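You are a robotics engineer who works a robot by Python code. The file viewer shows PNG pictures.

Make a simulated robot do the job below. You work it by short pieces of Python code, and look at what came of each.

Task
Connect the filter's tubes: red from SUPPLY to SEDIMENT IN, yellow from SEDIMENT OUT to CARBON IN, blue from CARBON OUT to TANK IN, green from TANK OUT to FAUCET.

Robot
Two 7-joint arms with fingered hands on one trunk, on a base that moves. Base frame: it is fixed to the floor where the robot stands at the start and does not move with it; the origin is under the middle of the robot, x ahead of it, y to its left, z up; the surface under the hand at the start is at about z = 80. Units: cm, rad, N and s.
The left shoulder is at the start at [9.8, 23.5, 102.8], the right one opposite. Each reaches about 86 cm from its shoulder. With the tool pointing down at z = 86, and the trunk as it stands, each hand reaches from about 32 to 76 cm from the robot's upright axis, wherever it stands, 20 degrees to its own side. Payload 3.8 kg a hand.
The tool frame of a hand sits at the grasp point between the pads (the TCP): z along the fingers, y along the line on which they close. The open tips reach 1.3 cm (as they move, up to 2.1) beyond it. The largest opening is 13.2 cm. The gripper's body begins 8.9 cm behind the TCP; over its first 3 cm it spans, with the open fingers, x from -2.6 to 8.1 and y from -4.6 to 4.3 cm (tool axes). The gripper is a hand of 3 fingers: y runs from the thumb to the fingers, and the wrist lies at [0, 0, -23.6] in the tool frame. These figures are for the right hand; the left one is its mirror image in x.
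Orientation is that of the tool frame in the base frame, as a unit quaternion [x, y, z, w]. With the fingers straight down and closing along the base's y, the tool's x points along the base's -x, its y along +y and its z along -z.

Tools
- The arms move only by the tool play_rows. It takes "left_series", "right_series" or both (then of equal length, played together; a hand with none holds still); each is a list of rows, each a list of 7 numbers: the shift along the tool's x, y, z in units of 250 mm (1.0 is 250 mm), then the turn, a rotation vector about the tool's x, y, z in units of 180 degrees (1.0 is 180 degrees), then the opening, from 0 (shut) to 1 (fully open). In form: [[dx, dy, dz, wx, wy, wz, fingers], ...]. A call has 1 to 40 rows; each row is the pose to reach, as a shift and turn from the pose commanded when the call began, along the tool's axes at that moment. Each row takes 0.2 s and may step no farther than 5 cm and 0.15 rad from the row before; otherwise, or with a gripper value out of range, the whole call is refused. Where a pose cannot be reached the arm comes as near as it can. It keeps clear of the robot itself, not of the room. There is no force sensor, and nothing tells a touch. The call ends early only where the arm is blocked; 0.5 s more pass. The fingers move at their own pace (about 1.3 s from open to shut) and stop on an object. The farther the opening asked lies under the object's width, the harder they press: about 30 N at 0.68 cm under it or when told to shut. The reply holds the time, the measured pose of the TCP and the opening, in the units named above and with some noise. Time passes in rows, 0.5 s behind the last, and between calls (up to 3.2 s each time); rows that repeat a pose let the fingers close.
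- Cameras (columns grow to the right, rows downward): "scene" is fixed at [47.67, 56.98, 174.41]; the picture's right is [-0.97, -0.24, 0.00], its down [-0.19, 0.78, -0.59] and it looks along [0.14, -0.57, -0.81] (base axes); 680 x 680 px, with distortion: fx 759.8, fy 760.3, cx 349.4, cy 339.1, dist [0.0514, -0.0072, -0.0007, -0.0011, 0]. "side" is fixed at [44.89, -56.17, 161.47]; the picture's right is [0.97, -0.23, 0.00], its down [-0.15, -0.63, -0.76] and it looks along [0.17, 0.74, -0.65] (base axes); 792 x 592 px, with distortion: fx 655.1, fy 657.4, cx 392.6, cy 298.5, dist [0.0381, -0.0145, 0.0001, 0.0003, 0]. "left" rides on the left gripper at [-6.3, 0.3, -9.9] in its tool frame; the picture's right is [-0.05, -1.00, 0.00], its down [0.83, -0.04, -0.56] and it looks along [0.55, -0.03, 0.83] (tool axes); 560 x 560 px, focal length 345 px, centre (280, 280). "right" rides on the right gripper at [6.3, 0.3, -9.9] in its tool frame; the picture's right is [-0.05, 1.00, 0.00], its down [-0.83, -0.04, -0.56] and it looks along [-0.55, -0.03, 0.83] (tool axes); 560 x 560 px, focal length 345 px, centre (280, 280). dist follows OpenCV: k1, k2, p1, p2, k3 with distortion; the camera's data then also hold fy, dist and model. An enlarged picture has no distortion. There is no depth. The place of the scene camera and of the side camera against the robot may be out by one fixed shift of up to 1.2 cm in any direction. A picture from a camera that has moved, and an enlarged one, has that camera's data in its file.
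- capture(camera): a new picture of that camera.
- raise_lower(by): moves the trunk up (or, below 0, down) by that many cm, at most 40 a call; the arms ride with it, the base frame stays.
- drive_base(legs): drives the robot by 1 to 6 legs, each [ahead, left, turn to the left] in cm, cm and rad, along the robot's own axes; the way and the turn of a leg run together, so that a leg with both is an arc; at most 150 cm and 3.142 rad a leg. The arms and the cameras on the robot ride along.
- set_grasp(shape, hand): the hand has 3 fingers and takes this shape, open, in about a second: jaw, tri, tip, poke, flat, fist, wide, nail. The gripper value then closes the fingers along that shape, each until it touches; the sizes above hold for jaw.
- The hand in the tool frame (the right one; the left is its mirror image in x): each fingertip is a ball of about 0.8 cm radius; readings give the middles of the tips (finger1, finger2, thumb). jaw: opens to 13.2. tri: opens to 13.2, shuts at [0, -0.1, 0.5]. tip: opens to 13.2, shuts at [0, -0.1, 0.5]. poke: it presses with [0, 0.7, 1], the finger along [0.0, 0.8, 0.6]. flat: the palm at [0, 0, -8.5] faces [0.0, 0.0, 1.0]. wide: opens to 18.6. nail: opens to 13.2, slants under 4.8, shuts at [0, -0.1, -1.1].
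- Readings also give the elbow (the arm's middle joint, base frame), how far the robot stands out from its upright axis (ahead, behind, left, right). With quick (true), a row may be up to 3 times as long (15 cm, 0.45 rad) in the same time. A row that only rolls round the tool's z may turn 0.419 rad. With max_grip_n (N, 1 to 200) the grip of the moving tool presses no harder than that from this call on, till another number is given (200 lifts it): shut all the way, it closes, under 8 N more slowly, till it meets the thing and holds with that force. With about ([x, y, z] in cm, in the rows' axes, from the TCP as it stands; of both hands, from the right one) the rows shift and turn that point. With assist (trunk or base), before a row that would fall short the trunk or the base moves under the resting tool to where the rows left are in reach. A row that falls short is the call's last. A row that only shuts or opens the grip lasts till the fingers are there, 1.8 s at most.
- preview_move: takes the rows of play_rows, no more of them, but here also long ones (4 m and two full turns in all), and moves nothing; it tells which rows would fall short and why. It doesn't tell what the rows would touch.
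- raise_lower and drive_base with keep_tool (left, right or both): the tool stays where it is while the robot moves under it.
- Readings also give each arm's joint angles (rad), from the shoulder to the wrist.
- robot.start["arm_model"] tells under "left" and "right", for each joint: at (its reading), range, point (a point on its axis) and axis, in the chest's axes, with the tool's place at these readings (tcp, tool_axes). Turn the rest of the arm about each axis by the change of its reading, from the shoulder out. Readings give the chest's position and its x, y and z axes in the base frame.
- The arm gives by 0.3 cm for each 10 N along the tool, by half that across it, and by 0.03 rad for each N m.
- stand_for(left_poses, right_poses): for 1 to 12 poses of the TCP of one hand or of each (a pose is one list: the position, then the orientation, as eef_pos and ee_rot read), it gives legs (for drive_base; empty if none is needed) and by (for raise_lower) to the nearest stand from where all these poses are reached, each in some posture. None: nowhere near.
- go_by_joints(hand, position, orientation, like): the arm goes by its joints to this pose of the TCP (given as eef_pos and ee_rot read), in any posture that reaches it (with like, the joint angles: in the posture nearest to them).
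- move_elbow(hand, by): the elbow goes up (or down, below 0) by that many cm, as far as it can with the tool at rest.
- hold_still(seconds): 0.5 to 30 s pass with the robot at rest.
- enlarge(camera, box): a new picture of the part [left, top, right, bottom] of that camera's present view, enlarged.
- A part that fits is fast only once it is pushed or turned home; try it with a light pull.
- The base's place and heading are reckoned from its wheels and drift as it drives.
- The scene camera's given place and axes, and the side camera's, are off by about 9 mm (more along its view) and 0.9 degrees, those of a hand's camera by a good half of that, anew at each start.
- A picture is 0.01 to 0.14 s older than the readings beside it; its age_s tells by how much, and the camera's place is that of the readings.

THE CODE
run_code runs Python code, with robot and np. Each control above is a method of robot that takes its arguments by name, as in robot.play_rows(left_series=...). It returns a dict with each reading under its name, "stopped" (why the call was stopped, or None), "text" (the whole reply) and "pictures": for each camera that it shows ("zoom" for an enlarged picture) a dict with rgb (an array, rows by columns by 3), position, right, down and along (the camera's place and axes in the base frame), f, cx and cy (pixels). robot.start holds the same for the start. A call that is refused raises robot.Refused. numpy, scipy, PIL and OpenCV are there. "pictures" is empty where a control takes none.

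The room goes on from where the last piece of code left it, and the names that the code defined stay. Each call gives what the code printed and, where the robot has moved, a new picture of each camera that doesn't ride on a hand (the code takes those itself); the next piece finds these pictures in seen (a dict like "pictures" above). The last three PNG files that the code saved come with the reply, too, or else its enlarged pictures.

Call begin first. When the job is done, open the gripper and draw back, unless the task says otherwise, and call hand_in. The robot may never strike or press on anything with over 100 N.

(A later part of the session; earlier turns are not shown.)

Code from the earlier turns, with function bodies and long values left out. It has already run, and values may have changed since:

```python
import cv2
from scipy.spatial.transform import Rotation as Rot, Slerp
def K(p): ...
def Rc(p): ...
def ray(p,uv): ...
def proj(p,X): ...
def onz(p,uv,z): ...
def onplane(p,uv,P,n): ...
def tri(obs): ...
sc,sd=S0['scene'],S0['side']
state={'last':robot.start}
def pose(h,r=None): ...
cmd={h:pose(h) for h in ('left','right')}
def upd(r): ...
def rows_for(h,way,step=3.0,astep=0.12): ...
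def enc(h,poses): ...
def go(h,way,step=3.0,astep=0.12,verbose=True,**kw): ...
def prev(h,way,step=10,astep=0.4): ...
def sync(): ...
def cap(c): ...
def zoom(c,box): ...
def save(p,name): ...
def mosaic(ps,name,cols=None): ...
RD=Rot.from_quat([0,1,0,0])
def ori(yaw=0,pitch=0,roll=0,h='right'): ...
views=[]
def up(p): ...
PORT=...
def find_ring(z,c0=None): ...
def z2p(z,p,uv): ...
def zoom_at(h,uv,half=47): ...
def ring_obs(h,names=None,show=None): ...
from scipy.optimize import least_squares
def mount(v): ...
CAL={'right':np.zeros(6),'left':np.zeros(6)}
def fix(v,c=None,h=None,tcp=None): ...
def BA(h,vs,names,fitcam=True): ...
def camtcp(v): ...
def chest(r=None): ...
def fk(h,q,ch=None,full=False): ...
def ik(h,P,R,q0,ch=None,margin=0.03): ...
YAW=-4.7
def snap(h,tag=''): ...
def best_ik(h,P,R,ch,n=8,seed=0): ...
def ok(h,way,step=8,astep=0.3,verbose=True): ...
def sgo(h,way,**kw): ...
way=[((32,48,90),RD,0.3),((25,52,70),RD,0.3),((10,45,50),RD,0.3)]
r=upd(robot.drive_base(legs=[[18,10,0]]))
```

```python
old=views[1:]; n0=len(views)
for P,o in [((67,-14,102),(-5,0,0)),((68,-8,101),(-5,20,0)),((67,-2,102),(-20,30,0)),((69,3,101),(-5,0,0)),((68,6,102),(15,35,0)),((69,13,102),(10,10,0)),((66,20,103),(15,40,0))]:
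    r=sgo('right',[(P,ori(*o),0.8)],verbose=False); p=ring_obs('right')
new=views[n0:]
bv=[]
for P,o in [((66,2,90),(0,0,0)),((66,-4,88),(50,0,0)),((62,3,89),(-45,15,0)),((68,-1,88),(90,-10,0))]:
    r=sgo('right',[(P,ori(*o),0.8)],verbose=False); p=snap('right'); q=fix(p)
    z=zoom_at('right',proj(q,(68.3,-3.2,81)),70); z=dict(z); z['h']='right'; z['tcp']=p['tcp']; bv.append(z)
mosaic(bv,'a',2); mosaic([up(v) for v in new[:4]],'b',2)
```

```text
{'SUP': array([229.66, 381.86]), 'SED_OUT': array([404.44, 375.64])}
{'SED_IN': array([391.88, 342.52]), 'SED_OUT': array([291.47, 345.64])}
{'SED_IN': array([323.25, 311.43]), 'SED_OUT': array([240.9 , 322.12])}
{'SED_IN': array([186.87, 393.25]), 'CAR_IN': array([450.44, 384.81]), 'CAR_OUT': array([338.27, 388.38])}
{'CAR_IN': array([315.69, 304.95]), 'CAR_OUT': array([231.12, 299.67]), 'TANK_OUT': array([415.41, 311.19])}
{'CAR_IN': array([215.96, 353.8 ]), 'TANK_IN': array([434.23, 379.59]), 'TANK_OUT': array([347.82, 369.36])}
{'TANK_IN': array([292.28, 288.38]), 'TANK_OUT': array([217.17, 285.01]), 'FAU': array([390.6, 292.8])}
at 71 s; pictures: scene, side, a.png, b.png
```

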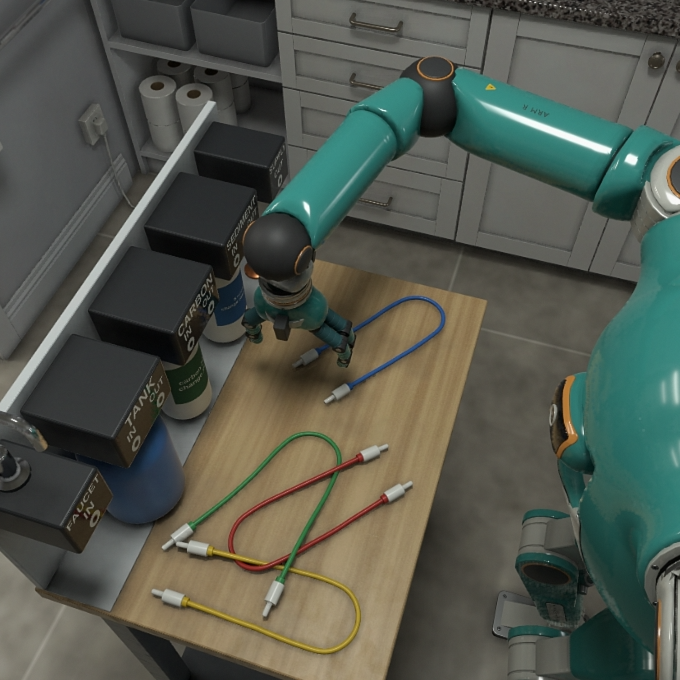

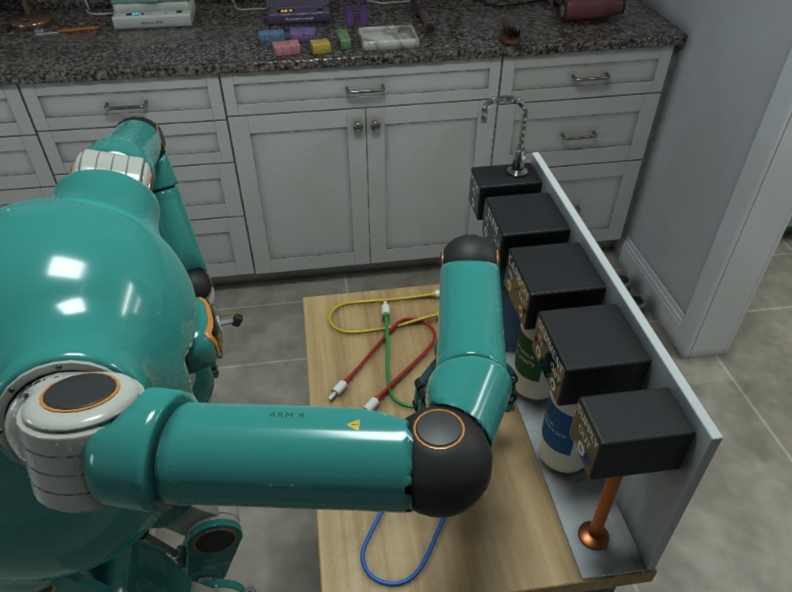

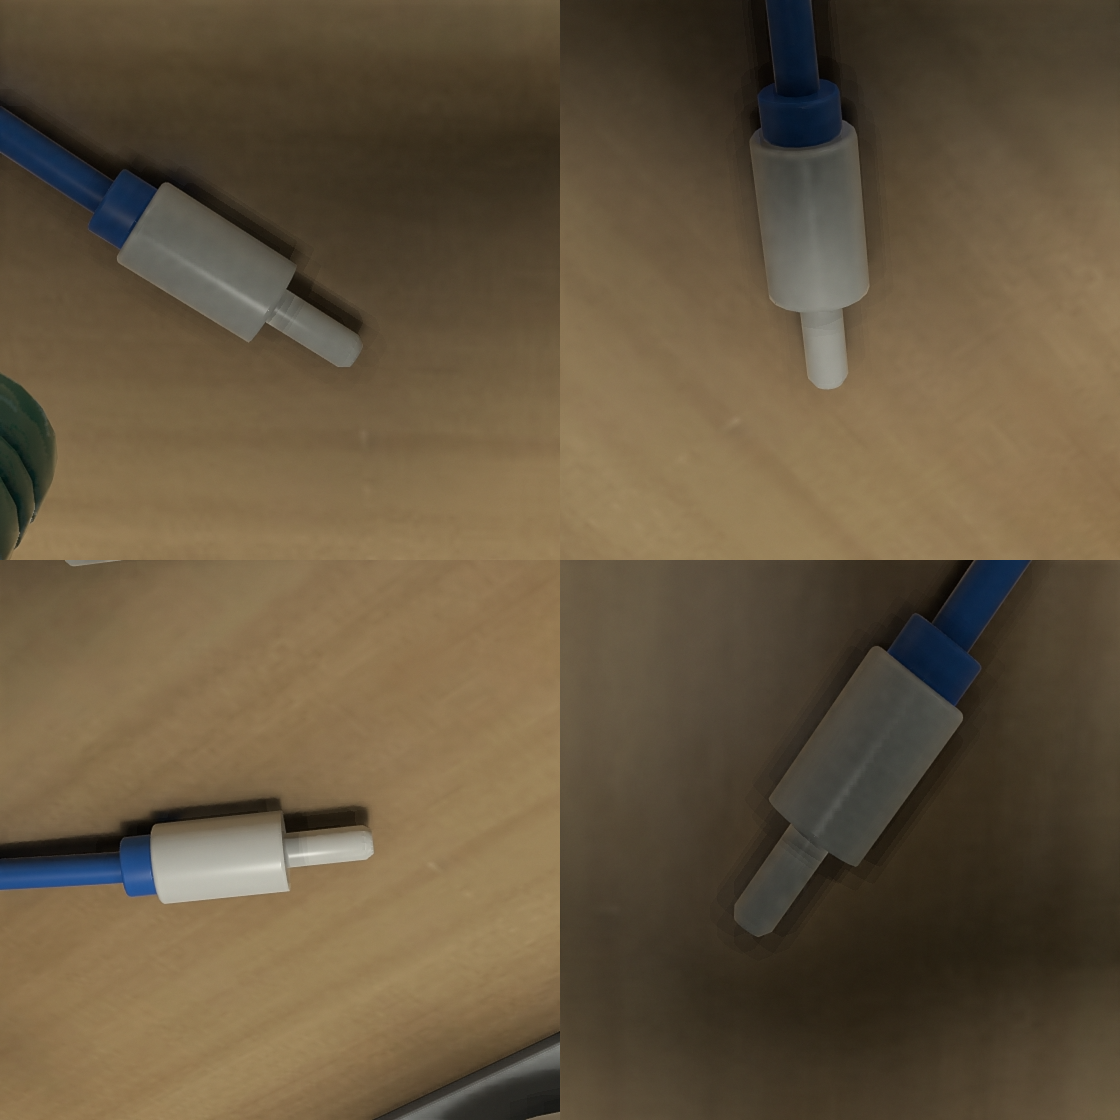

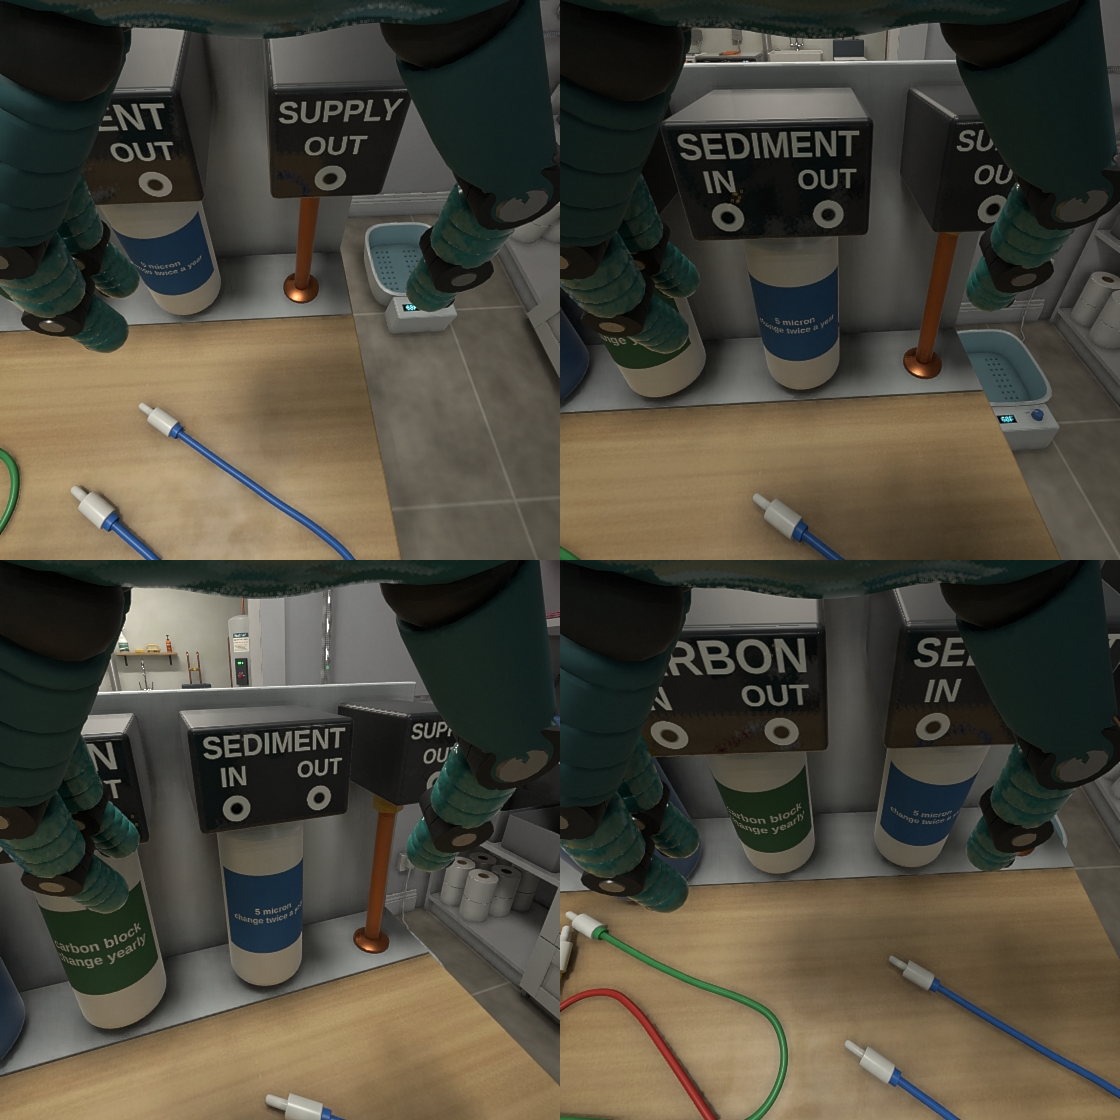

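```python
order=['SUP','SED_OUT','SED_IN','CAR_OUT','CAR_IN','TANK_OUT','TANK_IN','FAU']
picks=[dict(r=((166,182),(118,259)),f=((297,264),(250,342)),t=(356,358)),dict(r=((190,143),(297,133)),f=((210,298),(309,289)),t=(268,383)),
dict(r=((154,264),(161,344)),f=((282,251),(289,331)),t=(371,283)),dict(r=((316,86),(404,154)),f=((209,239),(298,306)),t=(187,370))]
def ports_from(x):
    O=x[:3];a=x[3];L=np.array([-np.sin(a),np.cos(a),0]); d=np.r_[0,x[4:11]]
    return {k:O+L*d[i] for i,k in enumerate(order)}
def res(x):
    c=x[:6]; Pn=ports_from(x[6:17]); xo=x[6:17].copy(); xo[:4]+=x[17:21]; Po=ports_from(xo); out=[]
    for vs,PP in ((old,Po),(new,Pn)):
        for v in vs:
            q=fix(v,c)
            for k,o in v['rings'].items(): out+=list((proj(q,PP[k])-o['uv'])*np.linalg.norm(q['position']-PP[k])/q['f']/0.04)
    for z,pk in zip(bv,picks):
        q=fix(z,c)
        for i,k in enumerate('rft'):
            X=x[21+3*i:24+3*i]; uv=np.mean(np.array(pk[k]).reshape(-1,2),0)
            out+=list((proj(q,X)-uv)*np.linalg.norm(q['position']-X)/q['f']/0.06)
    return np.r_[out,x[:3]/0.7,x[3:6]/0.009,x[19]/0.1]
x0=np.r_[CAL['right'],PORT['SUP'],np.radians(YAW),[9.55,15.15,22.9,28.5,36.3,41.9,51.4],np.zeros(4),[67,-4,81,69,-3,81,70,-2,81]]
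s=least_squares(res,x0,x_scale='jac'); x=s.x; sdv=np.sqrt(np.diag(np.linalg.inv(s.jac.T@s.jac)))
print('rms',np.sqrt(np.mean(s.fun**2))); print('cam',x[:3],np.degrees(x[3:6]),sdv[:3]); print('O',x[6:9],np.degrees(x[9]),x[10:17],'off',x[17:20],np.degrees(x[20])); print(x[21:].reshape(3,3))
CAL['right']=x[:6].copy(); PORT.update(ports_from(x[6:17])); YAW=np.degrees(x[9]); NRM=np.array([np.cos(x[9]),np.sin(x[9]),0]); LAT=np.array([-NRM[1],NRM[0],0])
Xr,Xf,Xt=x[21:].reshape(3,3); print('body',np.linalg.norm(Xf-Xr),'stem',np.linalg.norm(Xt-Xf))
for z,pk in zip(bv,picks):
    q=fix(z); print([np.linalg.norm(np.subtract(*pk[k]))*np.dot(X-q['position'],q['along'])/q['f'] for k,X in (('r',Xr),('f',Xf))])
for v in new[:4]:
    q=fix(v)
    for k,o in v['rings'].items():
        out=[]
        for nm in ('outer','inner'):
            Q=np.array([onplane(q,uv,PORT[k],NRM) for uv in o[nm][::5]]); c=Q.mean(0); out+=[round(2*np.linalg.norm(Q-c,axis=1).mean(),3),(c-PORT[k])]
        print(k,*out)
print(PORT)
```

```text
rms 1.1685548192426405
cam [ 0.54 -0.24 -0.9 ] [-0.25 -0.02 -0.09] [0.05 0.07 0.04]
O [ 74.68 -18.31 100.52] -5.078245679517248 [ 9.47 15.1  22.92 28.5  36.28 41.89 50.55] off [0.3  0.01 0.04] 0.43182810281522516
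[[67.15 -5.15 80.91]
 [68.63 -3.32 80.95]
 [69.62 -2.12 80.98]]
body 2.354313229836143 stem 1.5616407932705685
[np.float64(1.408203119388205), np.float64(1.4622586503573463)]
[np.float64(1.4626222932844326), np.float64(1.4452748091750967)]
[np.float64(1.4707251289231866), np.float64(1.4550147796005797)]
[np.float64(1.4404202672808288), np.float64(1.503226025340408)]
SUP 1.699 [-0.   -0.01 -0.02] 0.777 [-0.   -0.01 -0.05]
SED_OUT 1.716 [ 0.    0.01 -0.05] 0.769 [ 0.    0.04 -0.09]
SED_IN 1.713 [-0.   -0.    0.09] 0.766 [0.   0.01 0.07]
SED_OUT 1.701 [0.   0.04 0.09] 0.757 [0.   0.05 0.08]
SED_IN 1.709 [-0.02 -0.18 -0.07] 0.761 [-0.02 -0.19 -0.08]
SED_OUT 1.694 [-0.01 -0.09 -0.06] 0.758 [-0.01 -0.1  -0.07]
SED_IN 1.701 [0.01 0.14 0.  ] 0.766 [ 0.01  0.12 -0.04]
CAR_IN 1.733 [ 0.01  0.13 -0.05] 0.775 [ 0.01  0.15 -0.09]
CAR_OUT 1.717 [ 0.01  0.07 -0.03] 0.764 [ 0.01  0.09 -0.07]
{'SUP': array([ 74.68, -18.31, 100.52]), 'SED_IN': array([ 76.02,  -3.27, 100.52]), 'SED_OUT': array([ 75.52,  -8.88, 100.52]), 'CAR_IN': array([ 77.2 ,  10.08, 100.52]), 'CAR_OUT': array([ 76.71,   4.52, 100.52]), 'TANK_IN': array([ 78.39,  23.42, 100.52]), 'TANK_OUT': array([ 77.89,  17.82, 100.52]), 'FAU': array([ 79.16,  32.04, 100.52])}
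at 71 s; pictures: none, as the robot has not moved
```

```python
ZT=80.2; ZP=80.93
# correct the fixed cameras with points measured by the hand camera
def calib_fixed(p,obs):
    def mk(c):
        q=dict(p); Rm=Rc(p).T@Rot.from_rotvec(c[3:]).as_matrix(); q['position']=p['position']+c[:3]; q['right'],q['down'],q['along']=Rm.T; return q
    s=least_squares(lambda c:np.r_[np.concatenate([proj(mk(c),X)-uv for X,uv in obs]),c[:3]/1.5,c[3:]/0.016],np.zeros(6))
    print(s.x[:3],np.degrees(s.x[3:]),np.sqrt(np.mean(s.fun**2))); return mk(s.x)
scF=calib_fixed(sc,[(PORT['SUP'],(280,180)),(PORT['SED_IN'],(236,262.5)),(PORT['SED_OUT'],(253,228)),(PORT['TANK_IN'],(136,442)),(PORT['TANK_OUT'],(160,399)),(PORT['FAU'],(95,518)),(Xt,(293.5,365))])
sdF=calib_fixed(sd,[(PORT['SUP'],(584,448)),(PORT['SED_IN'],(539,351)),(PORT['SED_OUT'],(554,383)),(PORT['TANK_IN'],(488,231)),(PORT['TANK_OUT'],(497,252)),(PORT['FAU'],(475,201)),(Xt,(476,447))])
def fixS(z,F=None):
    F=F or scF; q=dict(z)
    for k in ('position','right','down','along'): q[k]=F[k]
    return q
for k,(a,b) in {'redA':((361,457),(387,446)),'redB':((387,498),(412,484)),'grA':((190,527),(164,548)),'grB':((277,585),(265,616)),'yA':((209,550),(178,544)),'yB':((184,601),(153,591)),'bB':((348,388),(326,402))}.items():
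    A,B=onz(scF,a,ZP),onz(scF,b,ZP); print(k,A,B,np.degrees(np.arctan2(*(B-A)[1::-1])))
bl=[(318,353),(350,332),(385,309),(405,299),(425,298),(440,308),(443,321),(432,335),(400,355),(352,386)]
Q=np.array([onz(scF,u,ZP) for u in bl]); print('tube length',np.linalg.norm(np.diff(Q,axis=0),axis=1).sum())
r=sgo('right',[((62,3,94),ori(30,0),0.3),((59,8,92),ori(-60,0),0.3),((56.5,9.5,87),ori(-138,0),0.3)])
print(r['right_joint angles'])
p=snap('right'); save(p,'a')
```

```text
[ 0.02 -1.63 -2.29] [-0.52  0.19  0.68] 0.7832038298272352
[-0.7  -0.38 -1.44] [-0.13  0.02 -0.13] 0.49728854670583705
redA [56.92 10.12 80.93] [53.88  7.75 80.93] -142.1768877501554
redB [52.42 15.04 80.93] [49.64 12.42 80.93] -136.6806275984001
grA [75.69 24.26 80.93] [77.86 27.48 80.93] 56.05723743376784
grB [63.07 28.8  80.93] [63.42 32.54 80.93] 84.56218300970393
yA [72.4  26.53 80.93] [76.37 26.64 80.93] 1.5850368687313614
yB [73.22 32.97 80.93] [77.21 32.67 80.93] -4.4142686736886425
bB [61.04  0.01 80.93] [63.51  2.92 80.93] 49.66864523932758
tube length 42.97917423745044
PREVIEW: right hand would fall short: row 12, 13, 14, 15 (row 12: joint 7 at its end (1 is at the shoulder); short by 0.3 cm and 1.553 rad; another posture of the arm reaches the last pose; with assist the robot looks for a place from which the rows are in reach)
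right fingertips at the last pose, as now bent (base frame): [[61.3, 5.6, 86.6], [59.6, 4.0, 86.6], [52.2, 14.0, 86.6]]
Traceback (most recent call last):
  File "code16", line 19, in <module>
    r=sgo('right',[((62,3,94),ori(30,0),0.3),((59,8,92),ori(-60,0),0.3),((56.5,9.5,87),ori(-138,0),0.3)])
  File "code12", line 9, in sgo
    if not ok(h,way): raise RuntimeError('out of reach')
                      ^^^^^^^^^^^^^^^^^^^^^^^^^^^^^^^^^^
RuntimeError: out of reach
at 71 s; pictures: scene, side
```

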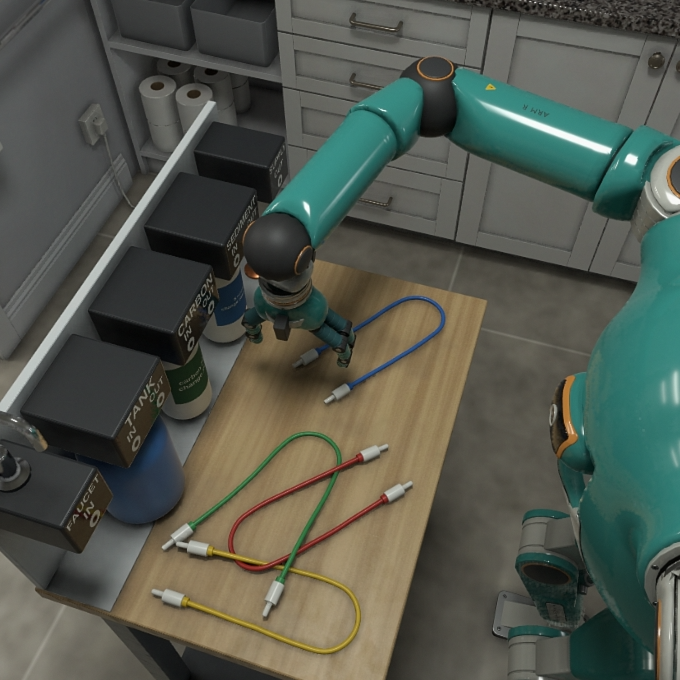

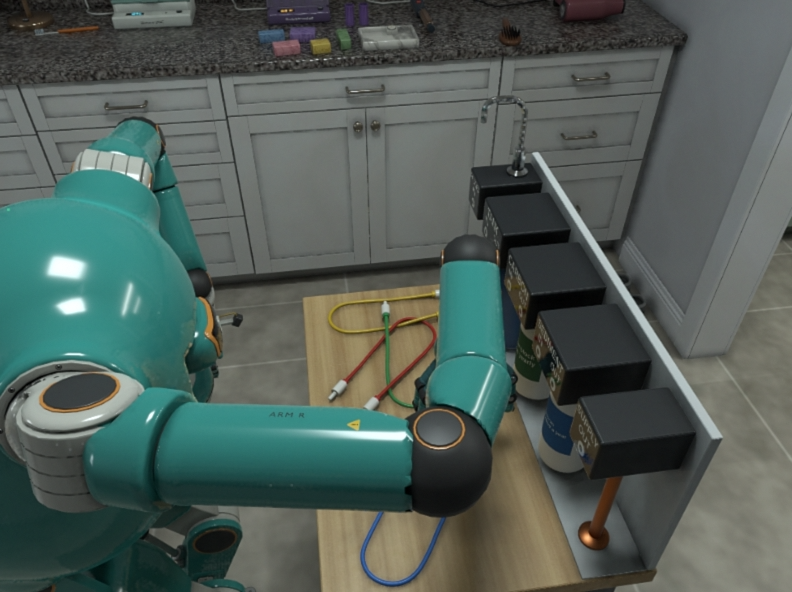

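```python
r=state['last']; print(r['right_joint angles'],r['right_elbow'],r["right joints allow a turn about the tool's z of"])
print(ok('right',[((62,3,94),ori(90,0),0.3),((59,8,92),ori(160,0),0.3),((56.5,9.5,87),ori(224,0),0.3)]))
for P,y in [((56.5,9.5,87),90),((56.5,9.5,87),0),((56.5,9.5,82),224),((72.5,-18,101),2),((73.5,-3,101),2),((65,22,115),90)]:
    q,e=ik('right',np.array(P,float),ori(y),np.array(r['right_joint angles'])); print(P,y,q,round(e,2))
```

```text
[1.878, 0.84, -1.307, 1.689, 1.557, -1.702, -1.887] [56.19, -24.44, 112.44] [4.887, -1.047]
PREVIEW: right hand would fall short: row 9, 10, 11 (row 9: joint 7 at its end (1 is at the shoulder); short by 1.5 cm and 0.297 rad; another posture of the arm reaches the last pose; with assist the robot looks for a place from which the rows are in reach)
right fingertips at the last pose, as now bent (base frame): [[61.5, 5.8, 86.6], [59.7, 4.2, 86.6], [52.1, 13.8, 86.6]]
False
(56.5, 9.5, 87) 90 [ 1.85  0.69 -1.25  2.    1.55 -1.59 -1.44] 0.0
(56.5, 9.5, 87) 0 [ 1.83  0.69 -1.24  2.    1.54 -1.61  0.13] 0.0
(56.5, 9.5, 82) 224 [ 2.84  0.2  -2.54  2.17  1.25 -0.08 -2.97] 4.22
(72.5, -18, 101) 2 [ 1.97  1.28 -1.22  1.53  1.78 -1.75 -0.88] 0.0
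(73.5, -3, 101) 2 [ 2.06  0.93 -1.23  1.43  1.76 -1.75 -0.63] 0.0
(65, 22, 115) 90 [ 2.47  0.26 -1.1   0.81  1.81 -1.97 -1.95] 0.0
at 71 s; pictures: scene, side
```

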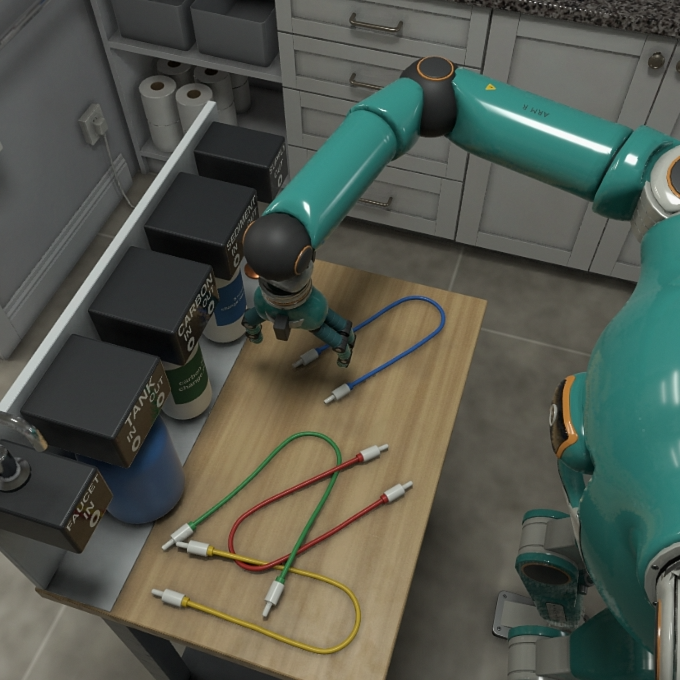

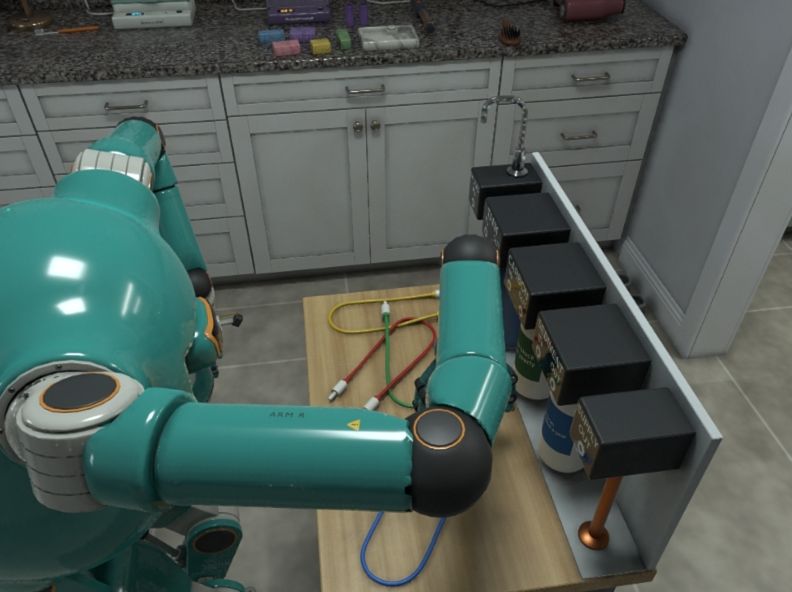

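```python
r=sgo('right',[((62,3,94),ori(30,0),0.3),((60,6,93),ori(-20,0),0.3)])
r=sgo('right',[((56.2,9.5,86),ori(-135,0),0.3)])
print(r['right_joint angles'])
def zview(h,X,half=70,p=None):
    p=p or snap(h); z=dict(zoom_at(h,proj(fix(p),X),half)); z['h']=h; z['tcp']=p['tcp']; return z
def plug_lines(C,d):
    """C: centre of the body's front face, d: axis"""
    d=np.array(d,float); d/=np.linalg.norm(d); a=np.cross(d,[0.01,0.02,1]); a/=np.linalg.norm(a); b=np.cross(d,a); t=np.linspace(0,2*np.pi,48)
    return [np.array(C)+d*s+r_*(np.outer(np.cos(t),a)+np.outer(np.sin(t),b)) for s,r_ in PROF]
PROF=[(1.6,0.2),(1.42,0.318),(0,0.318),(0,0.725),(-2.38,0.725),(-2.38,0.55),(-2.9,0.55)]
def overlay(q,C,d,col=(255,0,255),im=None):
    im=q['rgb'].copy() if im is None else im; L=[proj(q,l) for l in plug_lines(C,d)]
    for grp in ([0,1,2],[3,4],[5,6]):
        hull=cv2.convexHull(np.concatenate([L[i] for i in grp]).astype(np.float32))
        cv2.polylines(im,[np.round(hull*16).astype(np.int32)],True,col,1,cv2.LINE_AA,4)
    return im
def dirv(yaw,pitch=0): y,p=np.radians([yaw,pitch]); return np.array([np.cos(y)*np.cos(p),np.sin(y)*np.cos(p),np.sin(p)])
p=snap('right'); z=zview('right',(55.6,9,ZP),70,p)
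mosaic([p,overlay(fix(z),np.array([53.88,7.75,ZP])-1.6*dirv(-142),dirv(-142))],'a')
```

```text
right at [59.93  5.88 93.15] err [-0.07 -0.12  0.15] 0.006 gap 3.91 t 74.5
right at [56.16  9.47 86.13] err [-0.04 -0.03  0.13] 0.003 gap 3.91 t 78.2
[1.948, 0.719, -1.396, 2.007, 1.593, -1.457, 2.492]
at 78 s; pictures: scene, side, a.png
```

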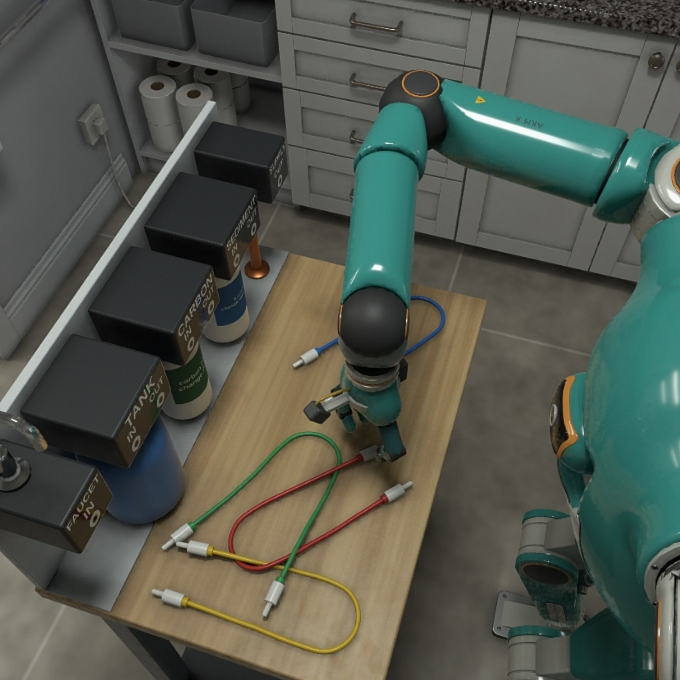

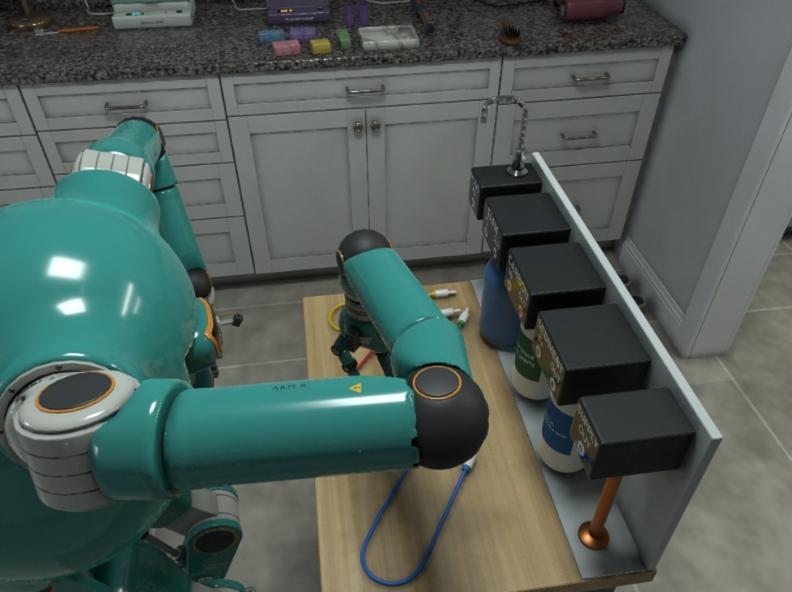

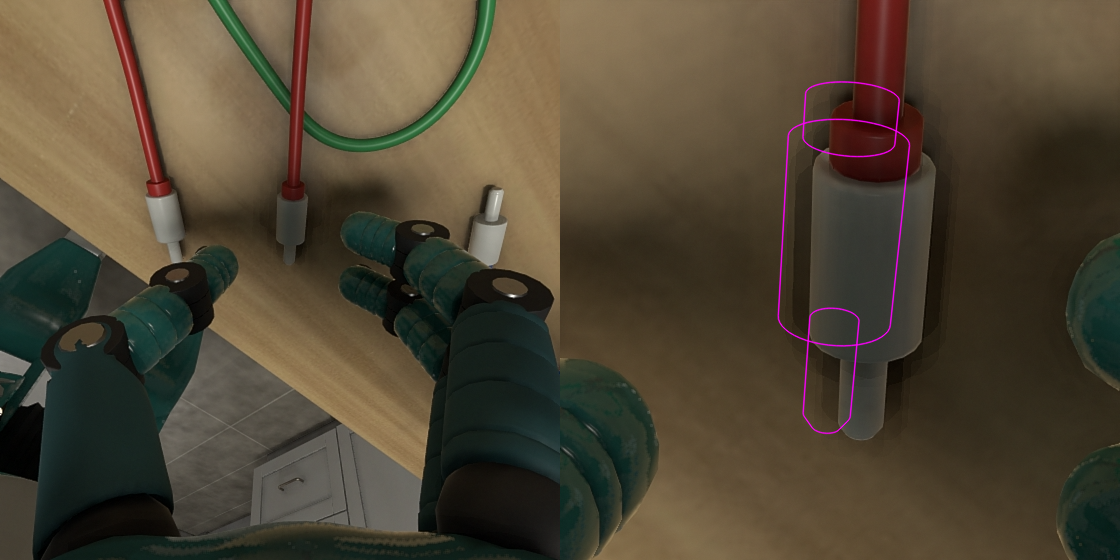

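```python
from scipy.ndimage import map_coordinates, gaussian_filter
def pj(q,X):
    c=(np.atleast_2d(X)-q['position'])@Rc(q).T; return c[:,:2]/c[:,2:]*[q['f'],q.get('fy',q['f'])]+[q['cx'],q['cy']]
def outline(q,C,d,parts=(0,1,2),nstep=6):
    L=plug_lines(C,d); H=[]
    for grp in ([0,1,2],[3,4],[5,6]):
        X=np.concatenate([L[i] for i in grp]); U=pj(q,X); idx=cv2.convexHull(U.astype(np.float32),returnPoints=False)[:,0]; H.append((X[idx],U[idx]))
    P=[];N=[];G=[]
    for g in parts:
        X,U=H[g]; cen=U.mean(0); seg=np.linalg.norm(np.roll(U,-1,0)-U,axis=1); cs=np.r_[0,np.cumsum(seg)]
        for s_ in np.arange(0,cs[-1],nstep):
            i=np.searchsorted(cs,s_,side='right')-1; j=(i+1)%len(U); t=(s_-cs[i])/max(seg[i],1e-9)
            x=X[i]+(X[j]-X[i])*t; u=pj(q,x)[0]; e=(U[j]-U[i])/max(seg[i],1e-9); n=np.array([e[1],-e[0]]); n*=np.sign(n@(u-cen))
            if any(cv2.pointPolygonTest(H[k][1].astype(np.float32),(float(u[0]),float(u[1])),True)>-3 for k in range(3) if k!=g): continue
            P.append(x);N.append(n);G.append(g)
    return np.array(P),np.array(N),np.array(G)
def feat(q):
    if '_f' not in q:
        a=np.log(q['rgb'].astype(float)+6); a=np.stack([gaussian_filter(a[...,i],1.2) for i in range(3)],-1); l=a.mean(-1,keepdims=True)
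        q['_f']=np.concatenate([(a-l)*3,l*0.8],-1)
    return q['_f']
def fit_plug(qs,C,yaw,pitch=0,zfix=None,pfix=None,parts=(0,1,2),ws=(0.5,0.3,0.15,0.08,0.06),prior=None,mask=None):
    x=np.r_[C,yaw,pitch].astype(float); x0=x.copy()
    for w in ws:
        d=dirv(x[3],x[4]); data=[]
        for q in qs:
            P,N,G=outline(q,x[:3],d,parts); U=pj(q,P); sc_=q['f']/np.dot(x[:3]-q['position'],q['along']); W=max(3,int(w*sc_)); ts=np.arange(-W,W+.1,0.5)
            F=feat(q); Hh,Ww=F.shape[:2]; pts=U[:,None]+N[:,None]*ts[None,:,None]
            def smp(o): return np.stack([map_coordinates(F[...,c],[(pts[...,1]+o*N[:,None,1]),(pts[...,0]+o*N[:,None,0])],order=1,mode='nearest') for c in range(4)],-1)
            a,b=smp(-2),smp(2); g=np.linalg.norm(a-b,axis=-1)
            sa=np.linalg.norm(smp(-4)[...,:3],axis=-1)
            g=g*np.where(G[:,None]<2,np.exp(-(sa/0.7)**2),1)*np.exp(-0.5*(ts/W)**2)[None]
            k=g.argmax(1); st=g.max(1); keep=(st>0.05)&(U[:,0]>3)&(U[:,0]<Ww-3)&(U[:,1]>3)&(U[:,1]<Hh-3)
            if mask is not None: keep&=mask(P)
            rel=P-x[:3]; s_=rel@d; rad=rel-np.outer(s_,d)
            data.append((q,s_[keep],rad[keep],N[keep],(U+N*ts[k][:,None])[keep],sc_,np.minimum(st[keep],0.4)/0.4))
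        def f(y):
            dd=dirv(y[3],y[4]); out=[]
            for q,s_,rad,N,E,sc_,wt in data: out.append(np.sqrt(wt)*((pj(q,y[:3]+np.outer(s_,dd)+rad-np.outer(rad@dd,dd))-E)*N).sum(1)/sc_/(w/5))
            return np.concatenate(out)
        def pr(y):
            o=[(y[:3]-x0[:3])/3,(y[3:]-x0[3:])/30]
            if zfix is not None: o.append([(y[2]-zfix)/0.002])
            if pfix is not None: o.append([(y[4]-pfix)/0.05])
            if prior is not None: o.append(prior(y))
            return np.concatenate(o)
        def ff(y):
            e=f(y); return np.r_[np.sign(e)*np.sqrt(np.log1p(e**2)),pr(y)]
        x=least_squares(ff,x,x_scale=[.1,.1,.1,2,2]).x
    e=f(x)*(w/5); print('plug',x,'inl',round(np.mean(abs(e)<0.02),2),len(e))
    return x
def showfit(qs,x,name='a',extra=[]):
    mosaic([overlay(q,x[:3],dirv(x[3],x[4])) for q in qs]+extra,name,min(2,len(qs)+len(extra)))
q=fix(z); x=fit_plug([q],np.array([53.88,7.75,ZP])-1.6*dirv(-142),-142,zfix=ZP,pfix=0)
x2=fit_plug([q],x[:3],x[3],ws=(0.1,0.06,0.06))
showfit([q],x)
xb=fit_plug([fix(b) for b in bv],Xf,51); showfit([fix(b) for b in bv],xb,'b')
```

```text
plug [  55.24    8.28   80.93 -139.91   -0.01] inl 0.87 135
plug [  55.31    8.35   81.02 -139.56   -5.34] inl 0.94 133
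plug [68.64 -3.38 80.96 50.9   1.48] inl 0.55 484
at 78 s; pictures: a.png, b.png
```

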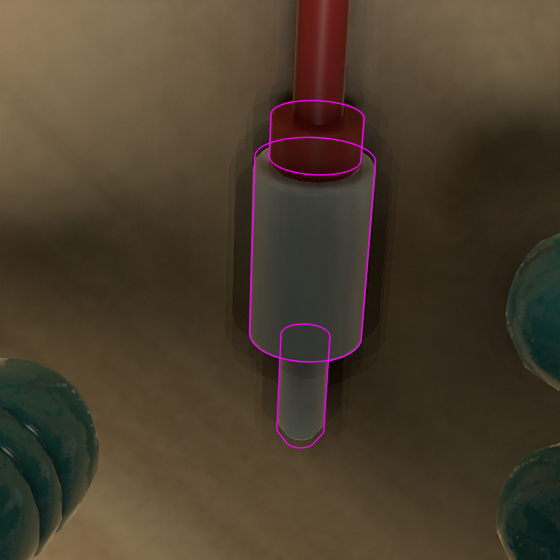

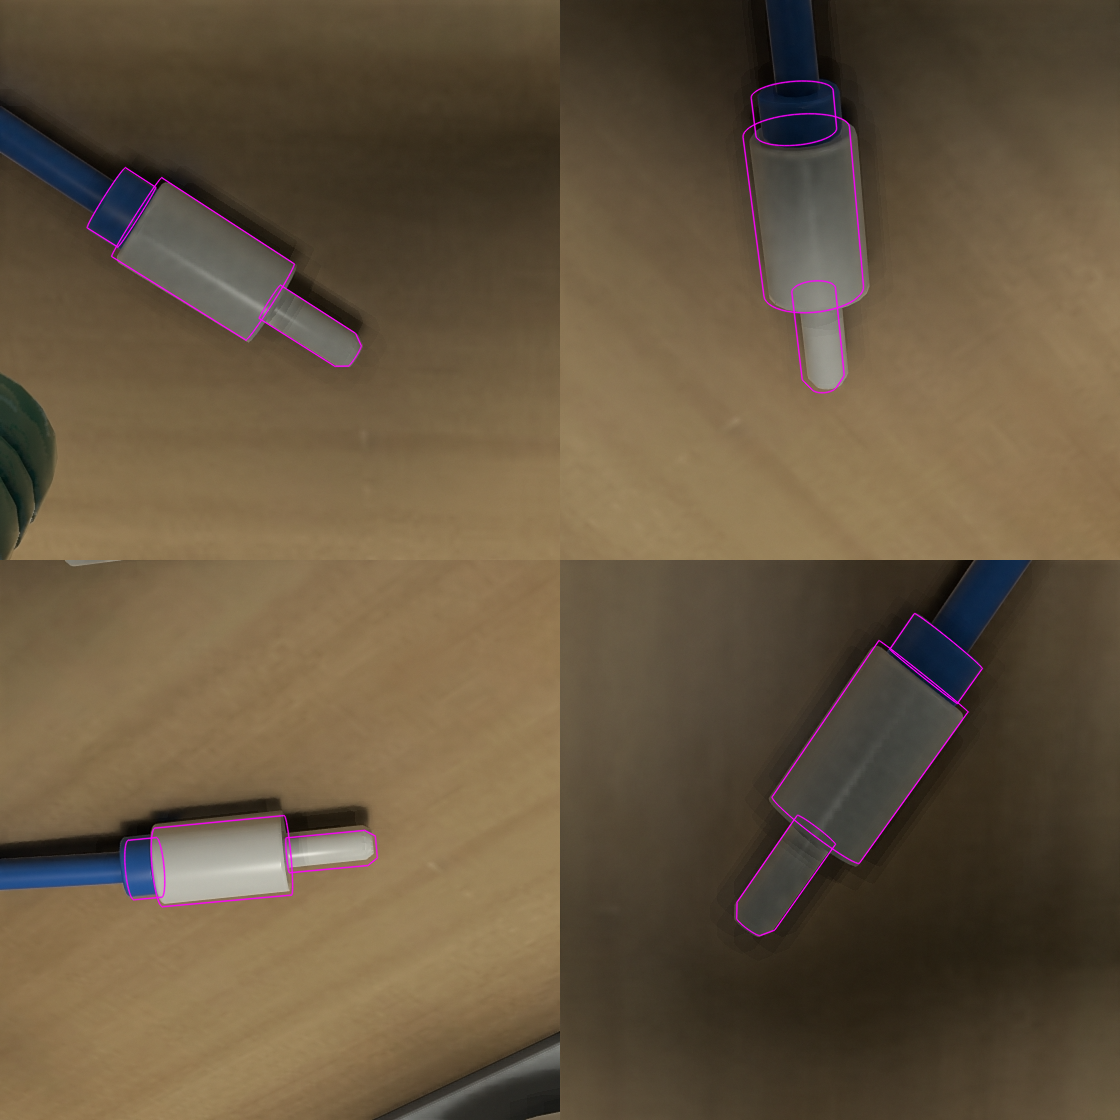

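```python
def edges(q,x,w=0.06):
    d=dirv(x[3],x[4]); P,N,G=outline(q,x[:3],d,nstep=3); U=pj(q,P); sc_=q['f']/np.dot(x[:3]-q['position'],q['along']); W=max(3,int(w*sc_)); ts=np.arange(-W,W+.1,0.25)
    F=feat(q); pts=U[:,None]+N[:,None]*ts[None,:,None]
    smp=lambda o: np.stack([map_coordinates(F[...,c],[(pts[...,1]+o*N[:,None,1]),(pts[...,0]+o*N[:,None,0])],order=1,mode='nearest') for c in range(4)],-1)
    g=np.linalg.norm(smp(-1.5)-smp(1.5),axis=-1); k=g.argmax(1); keep=g.max(1)>0.1
    return (U+N*ts[k][:,None])[keep],G[keep]
qb=[fix(b) for b in bv]; xs=[fit_plug([q_],xb[:3],xb[3],zfix=80.94,pfix=0,ws=(0.15,0.08,0.06)) for q_ in qb]
Es=[edges(q_,x_,0.08) for q_,x_ in zip(qb,xs)]
def mkprof(v): return [(v[0],v[1]),(v[0]-v[2],v[3]),(0,v[3]),(0,v[4]),(-v[5],v[4]),(-v[5],v[6]),(-v[7],v[6])]
def sdist(H,E):
    A=H;B=np.roll(H,-1,0);e=B-A;n=np.stack([e[:,1],-e[:,0]],1);n/=np.linalg.norm(n,axis=1,keepdims=True)+1e-12;n*=np.sign(((A-H.mean(0))*n).sum(1))[:,None]
    return ((E[:,None]-A[None])*n[None]).sum(-1).max(1)
def f(v):
    global PROF; PROF=mkprof(v[:8]); out=[]
    for i,(q_,(E,G)) in enumerate(zip(qb,Es)):
        y=v[8+3*i:11+3*i]; L=[pj(q_,l) for l in plug_lines([y[0],y[1],80.94],dirv(y[2]))]
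        for g,grp in enumerate(([0,1,2],[3,4],[5,6])):
            U=np.concatenate([L[j] for j in grp]); idx=cv2.convexHull(U.astype(np.float32),returnPoints=False)[:,0]; out.append(sdist(U[idx],E[G==g]))
    return np.concatenate(out)
v0=np.r_[1.6,0.2,0.18,0.318,0.725,2.38,0.55,2.9,np.concatenate([[x_[0],x_[1],x_[3]] for x_ in xs])]
s=least_squares(f,v0,loss='cauchy',f_scale=0.7,diff_step=1e-4); print(np.round(s.x[:8],3).tolist(),np.median(abs(s.fun)))
PROF=mkprof(s.x[:8])
for q_,x_ in zip(qb,xs): fit_plug([q_],x_[:3],x_[3],ws=(0.1,0.06,0.06))
q=fix(z); x=fit_plug([q],x[:3],x[3],ws=(0.1,0.06,0.06,0.04)); showfit([q],x)
```

```text
plug [68.67 -3.36 80.94 50.46 -0.01] inl 0.92 122
plug [68.57 -3.34 80.94 50.61 -0.01] inl 0.9 123
plug [68.53 -3.37 80.94 49.89  0.  ] inl 0.91 103
plug [68.67 -3.36 80.94 50.9  -0.  ] inl 0.9 144
[1.582, 0.212, 0.158, 0.313, 0.737, 2.343, 0.546, 2.955] 0.3224545193865538
plug [68.69 -3.36 80.91 50.49  0.1 ] inl 0.98 123
plug [68.65 -3.27 80.73 50.68  0.65] inl 0.98 124
plug [68.64 -3.44 80.81 48.95 -0.86] inl 0.97 104
plug [68.67 -3.36 81.   50.93 -0.51] inl 0.98 151
plug [  55.22    8.25   80.79 -139.64   -4.3 ] inl 1.0 134
at 78 s; pictures: a.png
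```

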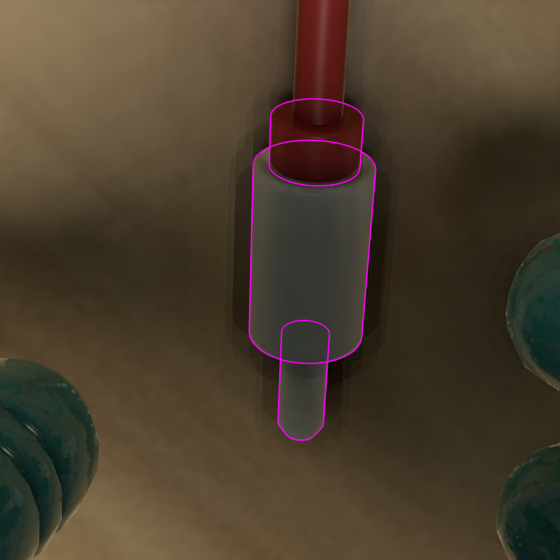

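```python
def grasp_pose(x,back=1.96,dy=7,dz=0.5,pitch=0):
    d=dirv(x[3]); l=np.array([-d[1],d[0],0]); P=np.array(x[:3])-back*d-0.02*l; P[2]=max(x[2],ZP)+max(0,-np.tan(np.radians(x[4]))*back)+dz
    P[2]=max(P[2],ZT+1.35); return P,ori(x[3]+dy,pitch)
def toolcam(q,h='right'):
    """the same picture, with its camera given in a hand frame: x front, y left, z up"""
    return fix(q,tcp=(np.zeros(3),ori(0,0,0,h)))
def settle(h,P,R,n=2,tol=0.06):
    for i in range(n):
        ps=[pose(h)[0]]; v=snap(h); e=np.array(P)-v['tcp'][0]
        if np.linalg.norm(e)<tol: break
        go(h,[(cmd[h][0]+e*0.8,None,None)],verbose=False)
P,R=grasp_pose(x); print(P)
r=sgo('right',[(P+[0,0,2.5],R,0.23)])
r=sgo('right',[(P,R,0.23)],step=0.7)
p=snap('right'); z1=zview('right',P-[0,0,0.5],90,p); xg=fit_plug([fix(z1)],x[:3],x[3],x[4],ws=(0.2,0.1,0.06,0.04))
print('in hand',ori(0).apply(p['tcp'][1].inv().apply(xg[:3]-p['tcp'][0])),r['right_fingertips'])
showfit([fix(z1)],xg,extra=[p])
```

```text
[56.7   9.54 81.58]
right at [56.62  9.42 84.28] err [-0.08 -0.12  0.2 ] 0.005 gap 3.08 t 78.8
right at [56.63  9.32 81.85] err [-0.07 -0.22  0.27] 0.006 gap 3.07 t 80.1
plug [  55.19    8.19   80.8  -139.45   -4.33] inl 1.0 121
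in hand [ 1.77 -0.26 -0.97] [[1.19, 2.3, 0.47], [-1.21, 2.31, 0.54], [0.03, -2.42, 0.38]]
at 80 s; pictures: scene, side, a.png
```

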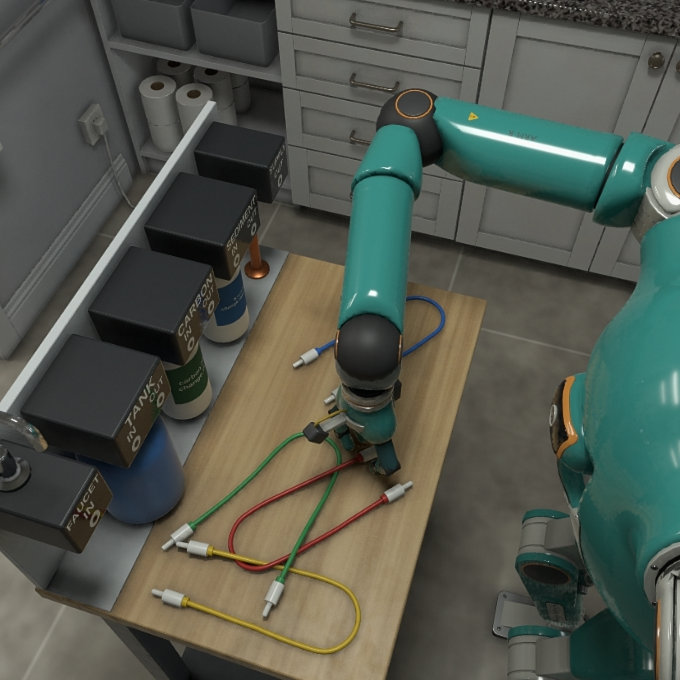

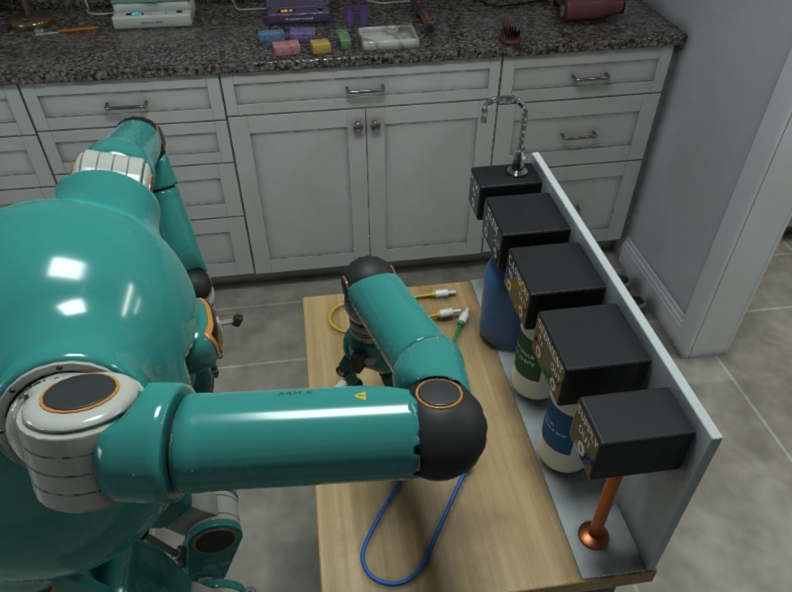

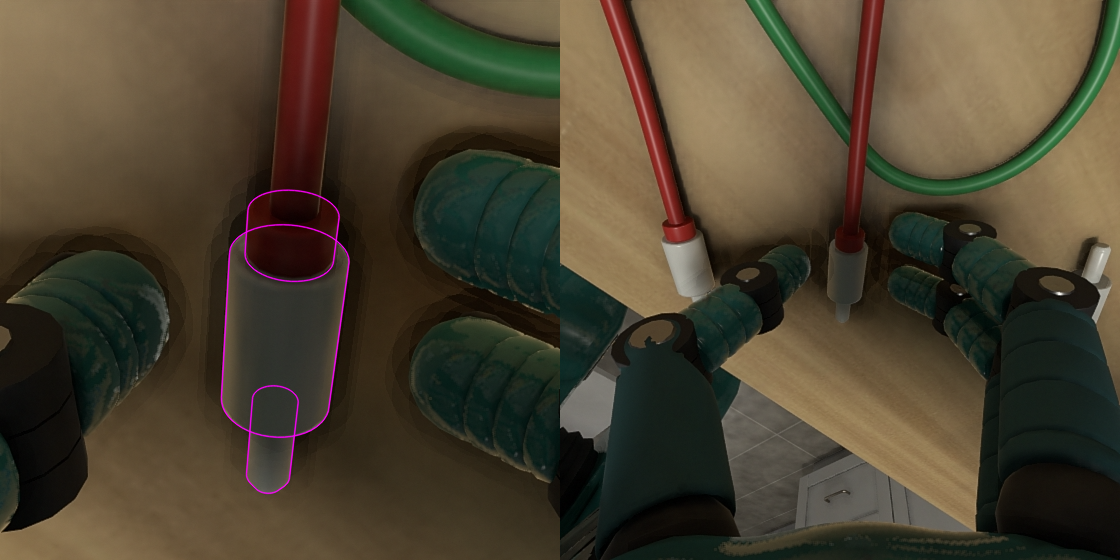

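```python
def tips_overlay(z,im=None,h='right'):
    q=toolcam(z,h); im=q['rgb'].copy() if im is None else im
    for t in state['last'][h+'_fingertips']:
        X=ori(0,0,0,h).apply(t); u=pj(q,X)[0]; rad=0.8*q['f']/np.dot(X-q['position'],q['along'])
        cv2.circle(im,(int(u[0]*16),int(u[1]*16)),int(rad*16),(255,255,0),1,cv2.LINE_AA,4)
    return im
i0=tips_overlay(z1)
r=go('right',[(P+[0.05,0.17,-0.22],R,0.23,2)])
r=go('right',[(None,None,0.17),(None,None,0.13),(None,None,0.10),(None,None,0.0,3)])
print(r['right_fingertips'])
def inhand(h='right',x0=(1.9,-0.25,-0.55,-7,0),ws=(0.4,0.2,0.1,0.06,0.04),name='a',extra=[]):
    p=snap(h); q0=toolcam(p,h); z=dict(zoom_at(h,pj(q0,(1.2,-0.1,-0.5))[0],70)); z['h']=h; z['tcp']=p['tcp']; q=toolcam(z,h)
    x=fit_plug([q],x0[:3],x0[3],x0[4],ws=ws)
    mosaic([tips_overlay(z,overlay(q,x[:3],dirv(x[3],x[4])),h),p]+extra,name,2); return x
xh=inhand(extra=[i0])
```

```text
right at [56.63  9.63 81.47] err [-0.12 -0.08  0.11] 0.005 gap 3.07 t 80.8
right at [56.59  9.63 81.65] err [-0.16 -0.08  0.29] 0.006 gap 1.4 t 83.4
[[1.22, 1.32, 0.4], [-1.21, 1.32, 0.33], [-0.02, -0.93, 0.12]]
plug [ 2.03 -0.12 -0.77 -8.22 -3.08] inl 0.97 126
at 83 s; pictures: scene, side, a.png
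```

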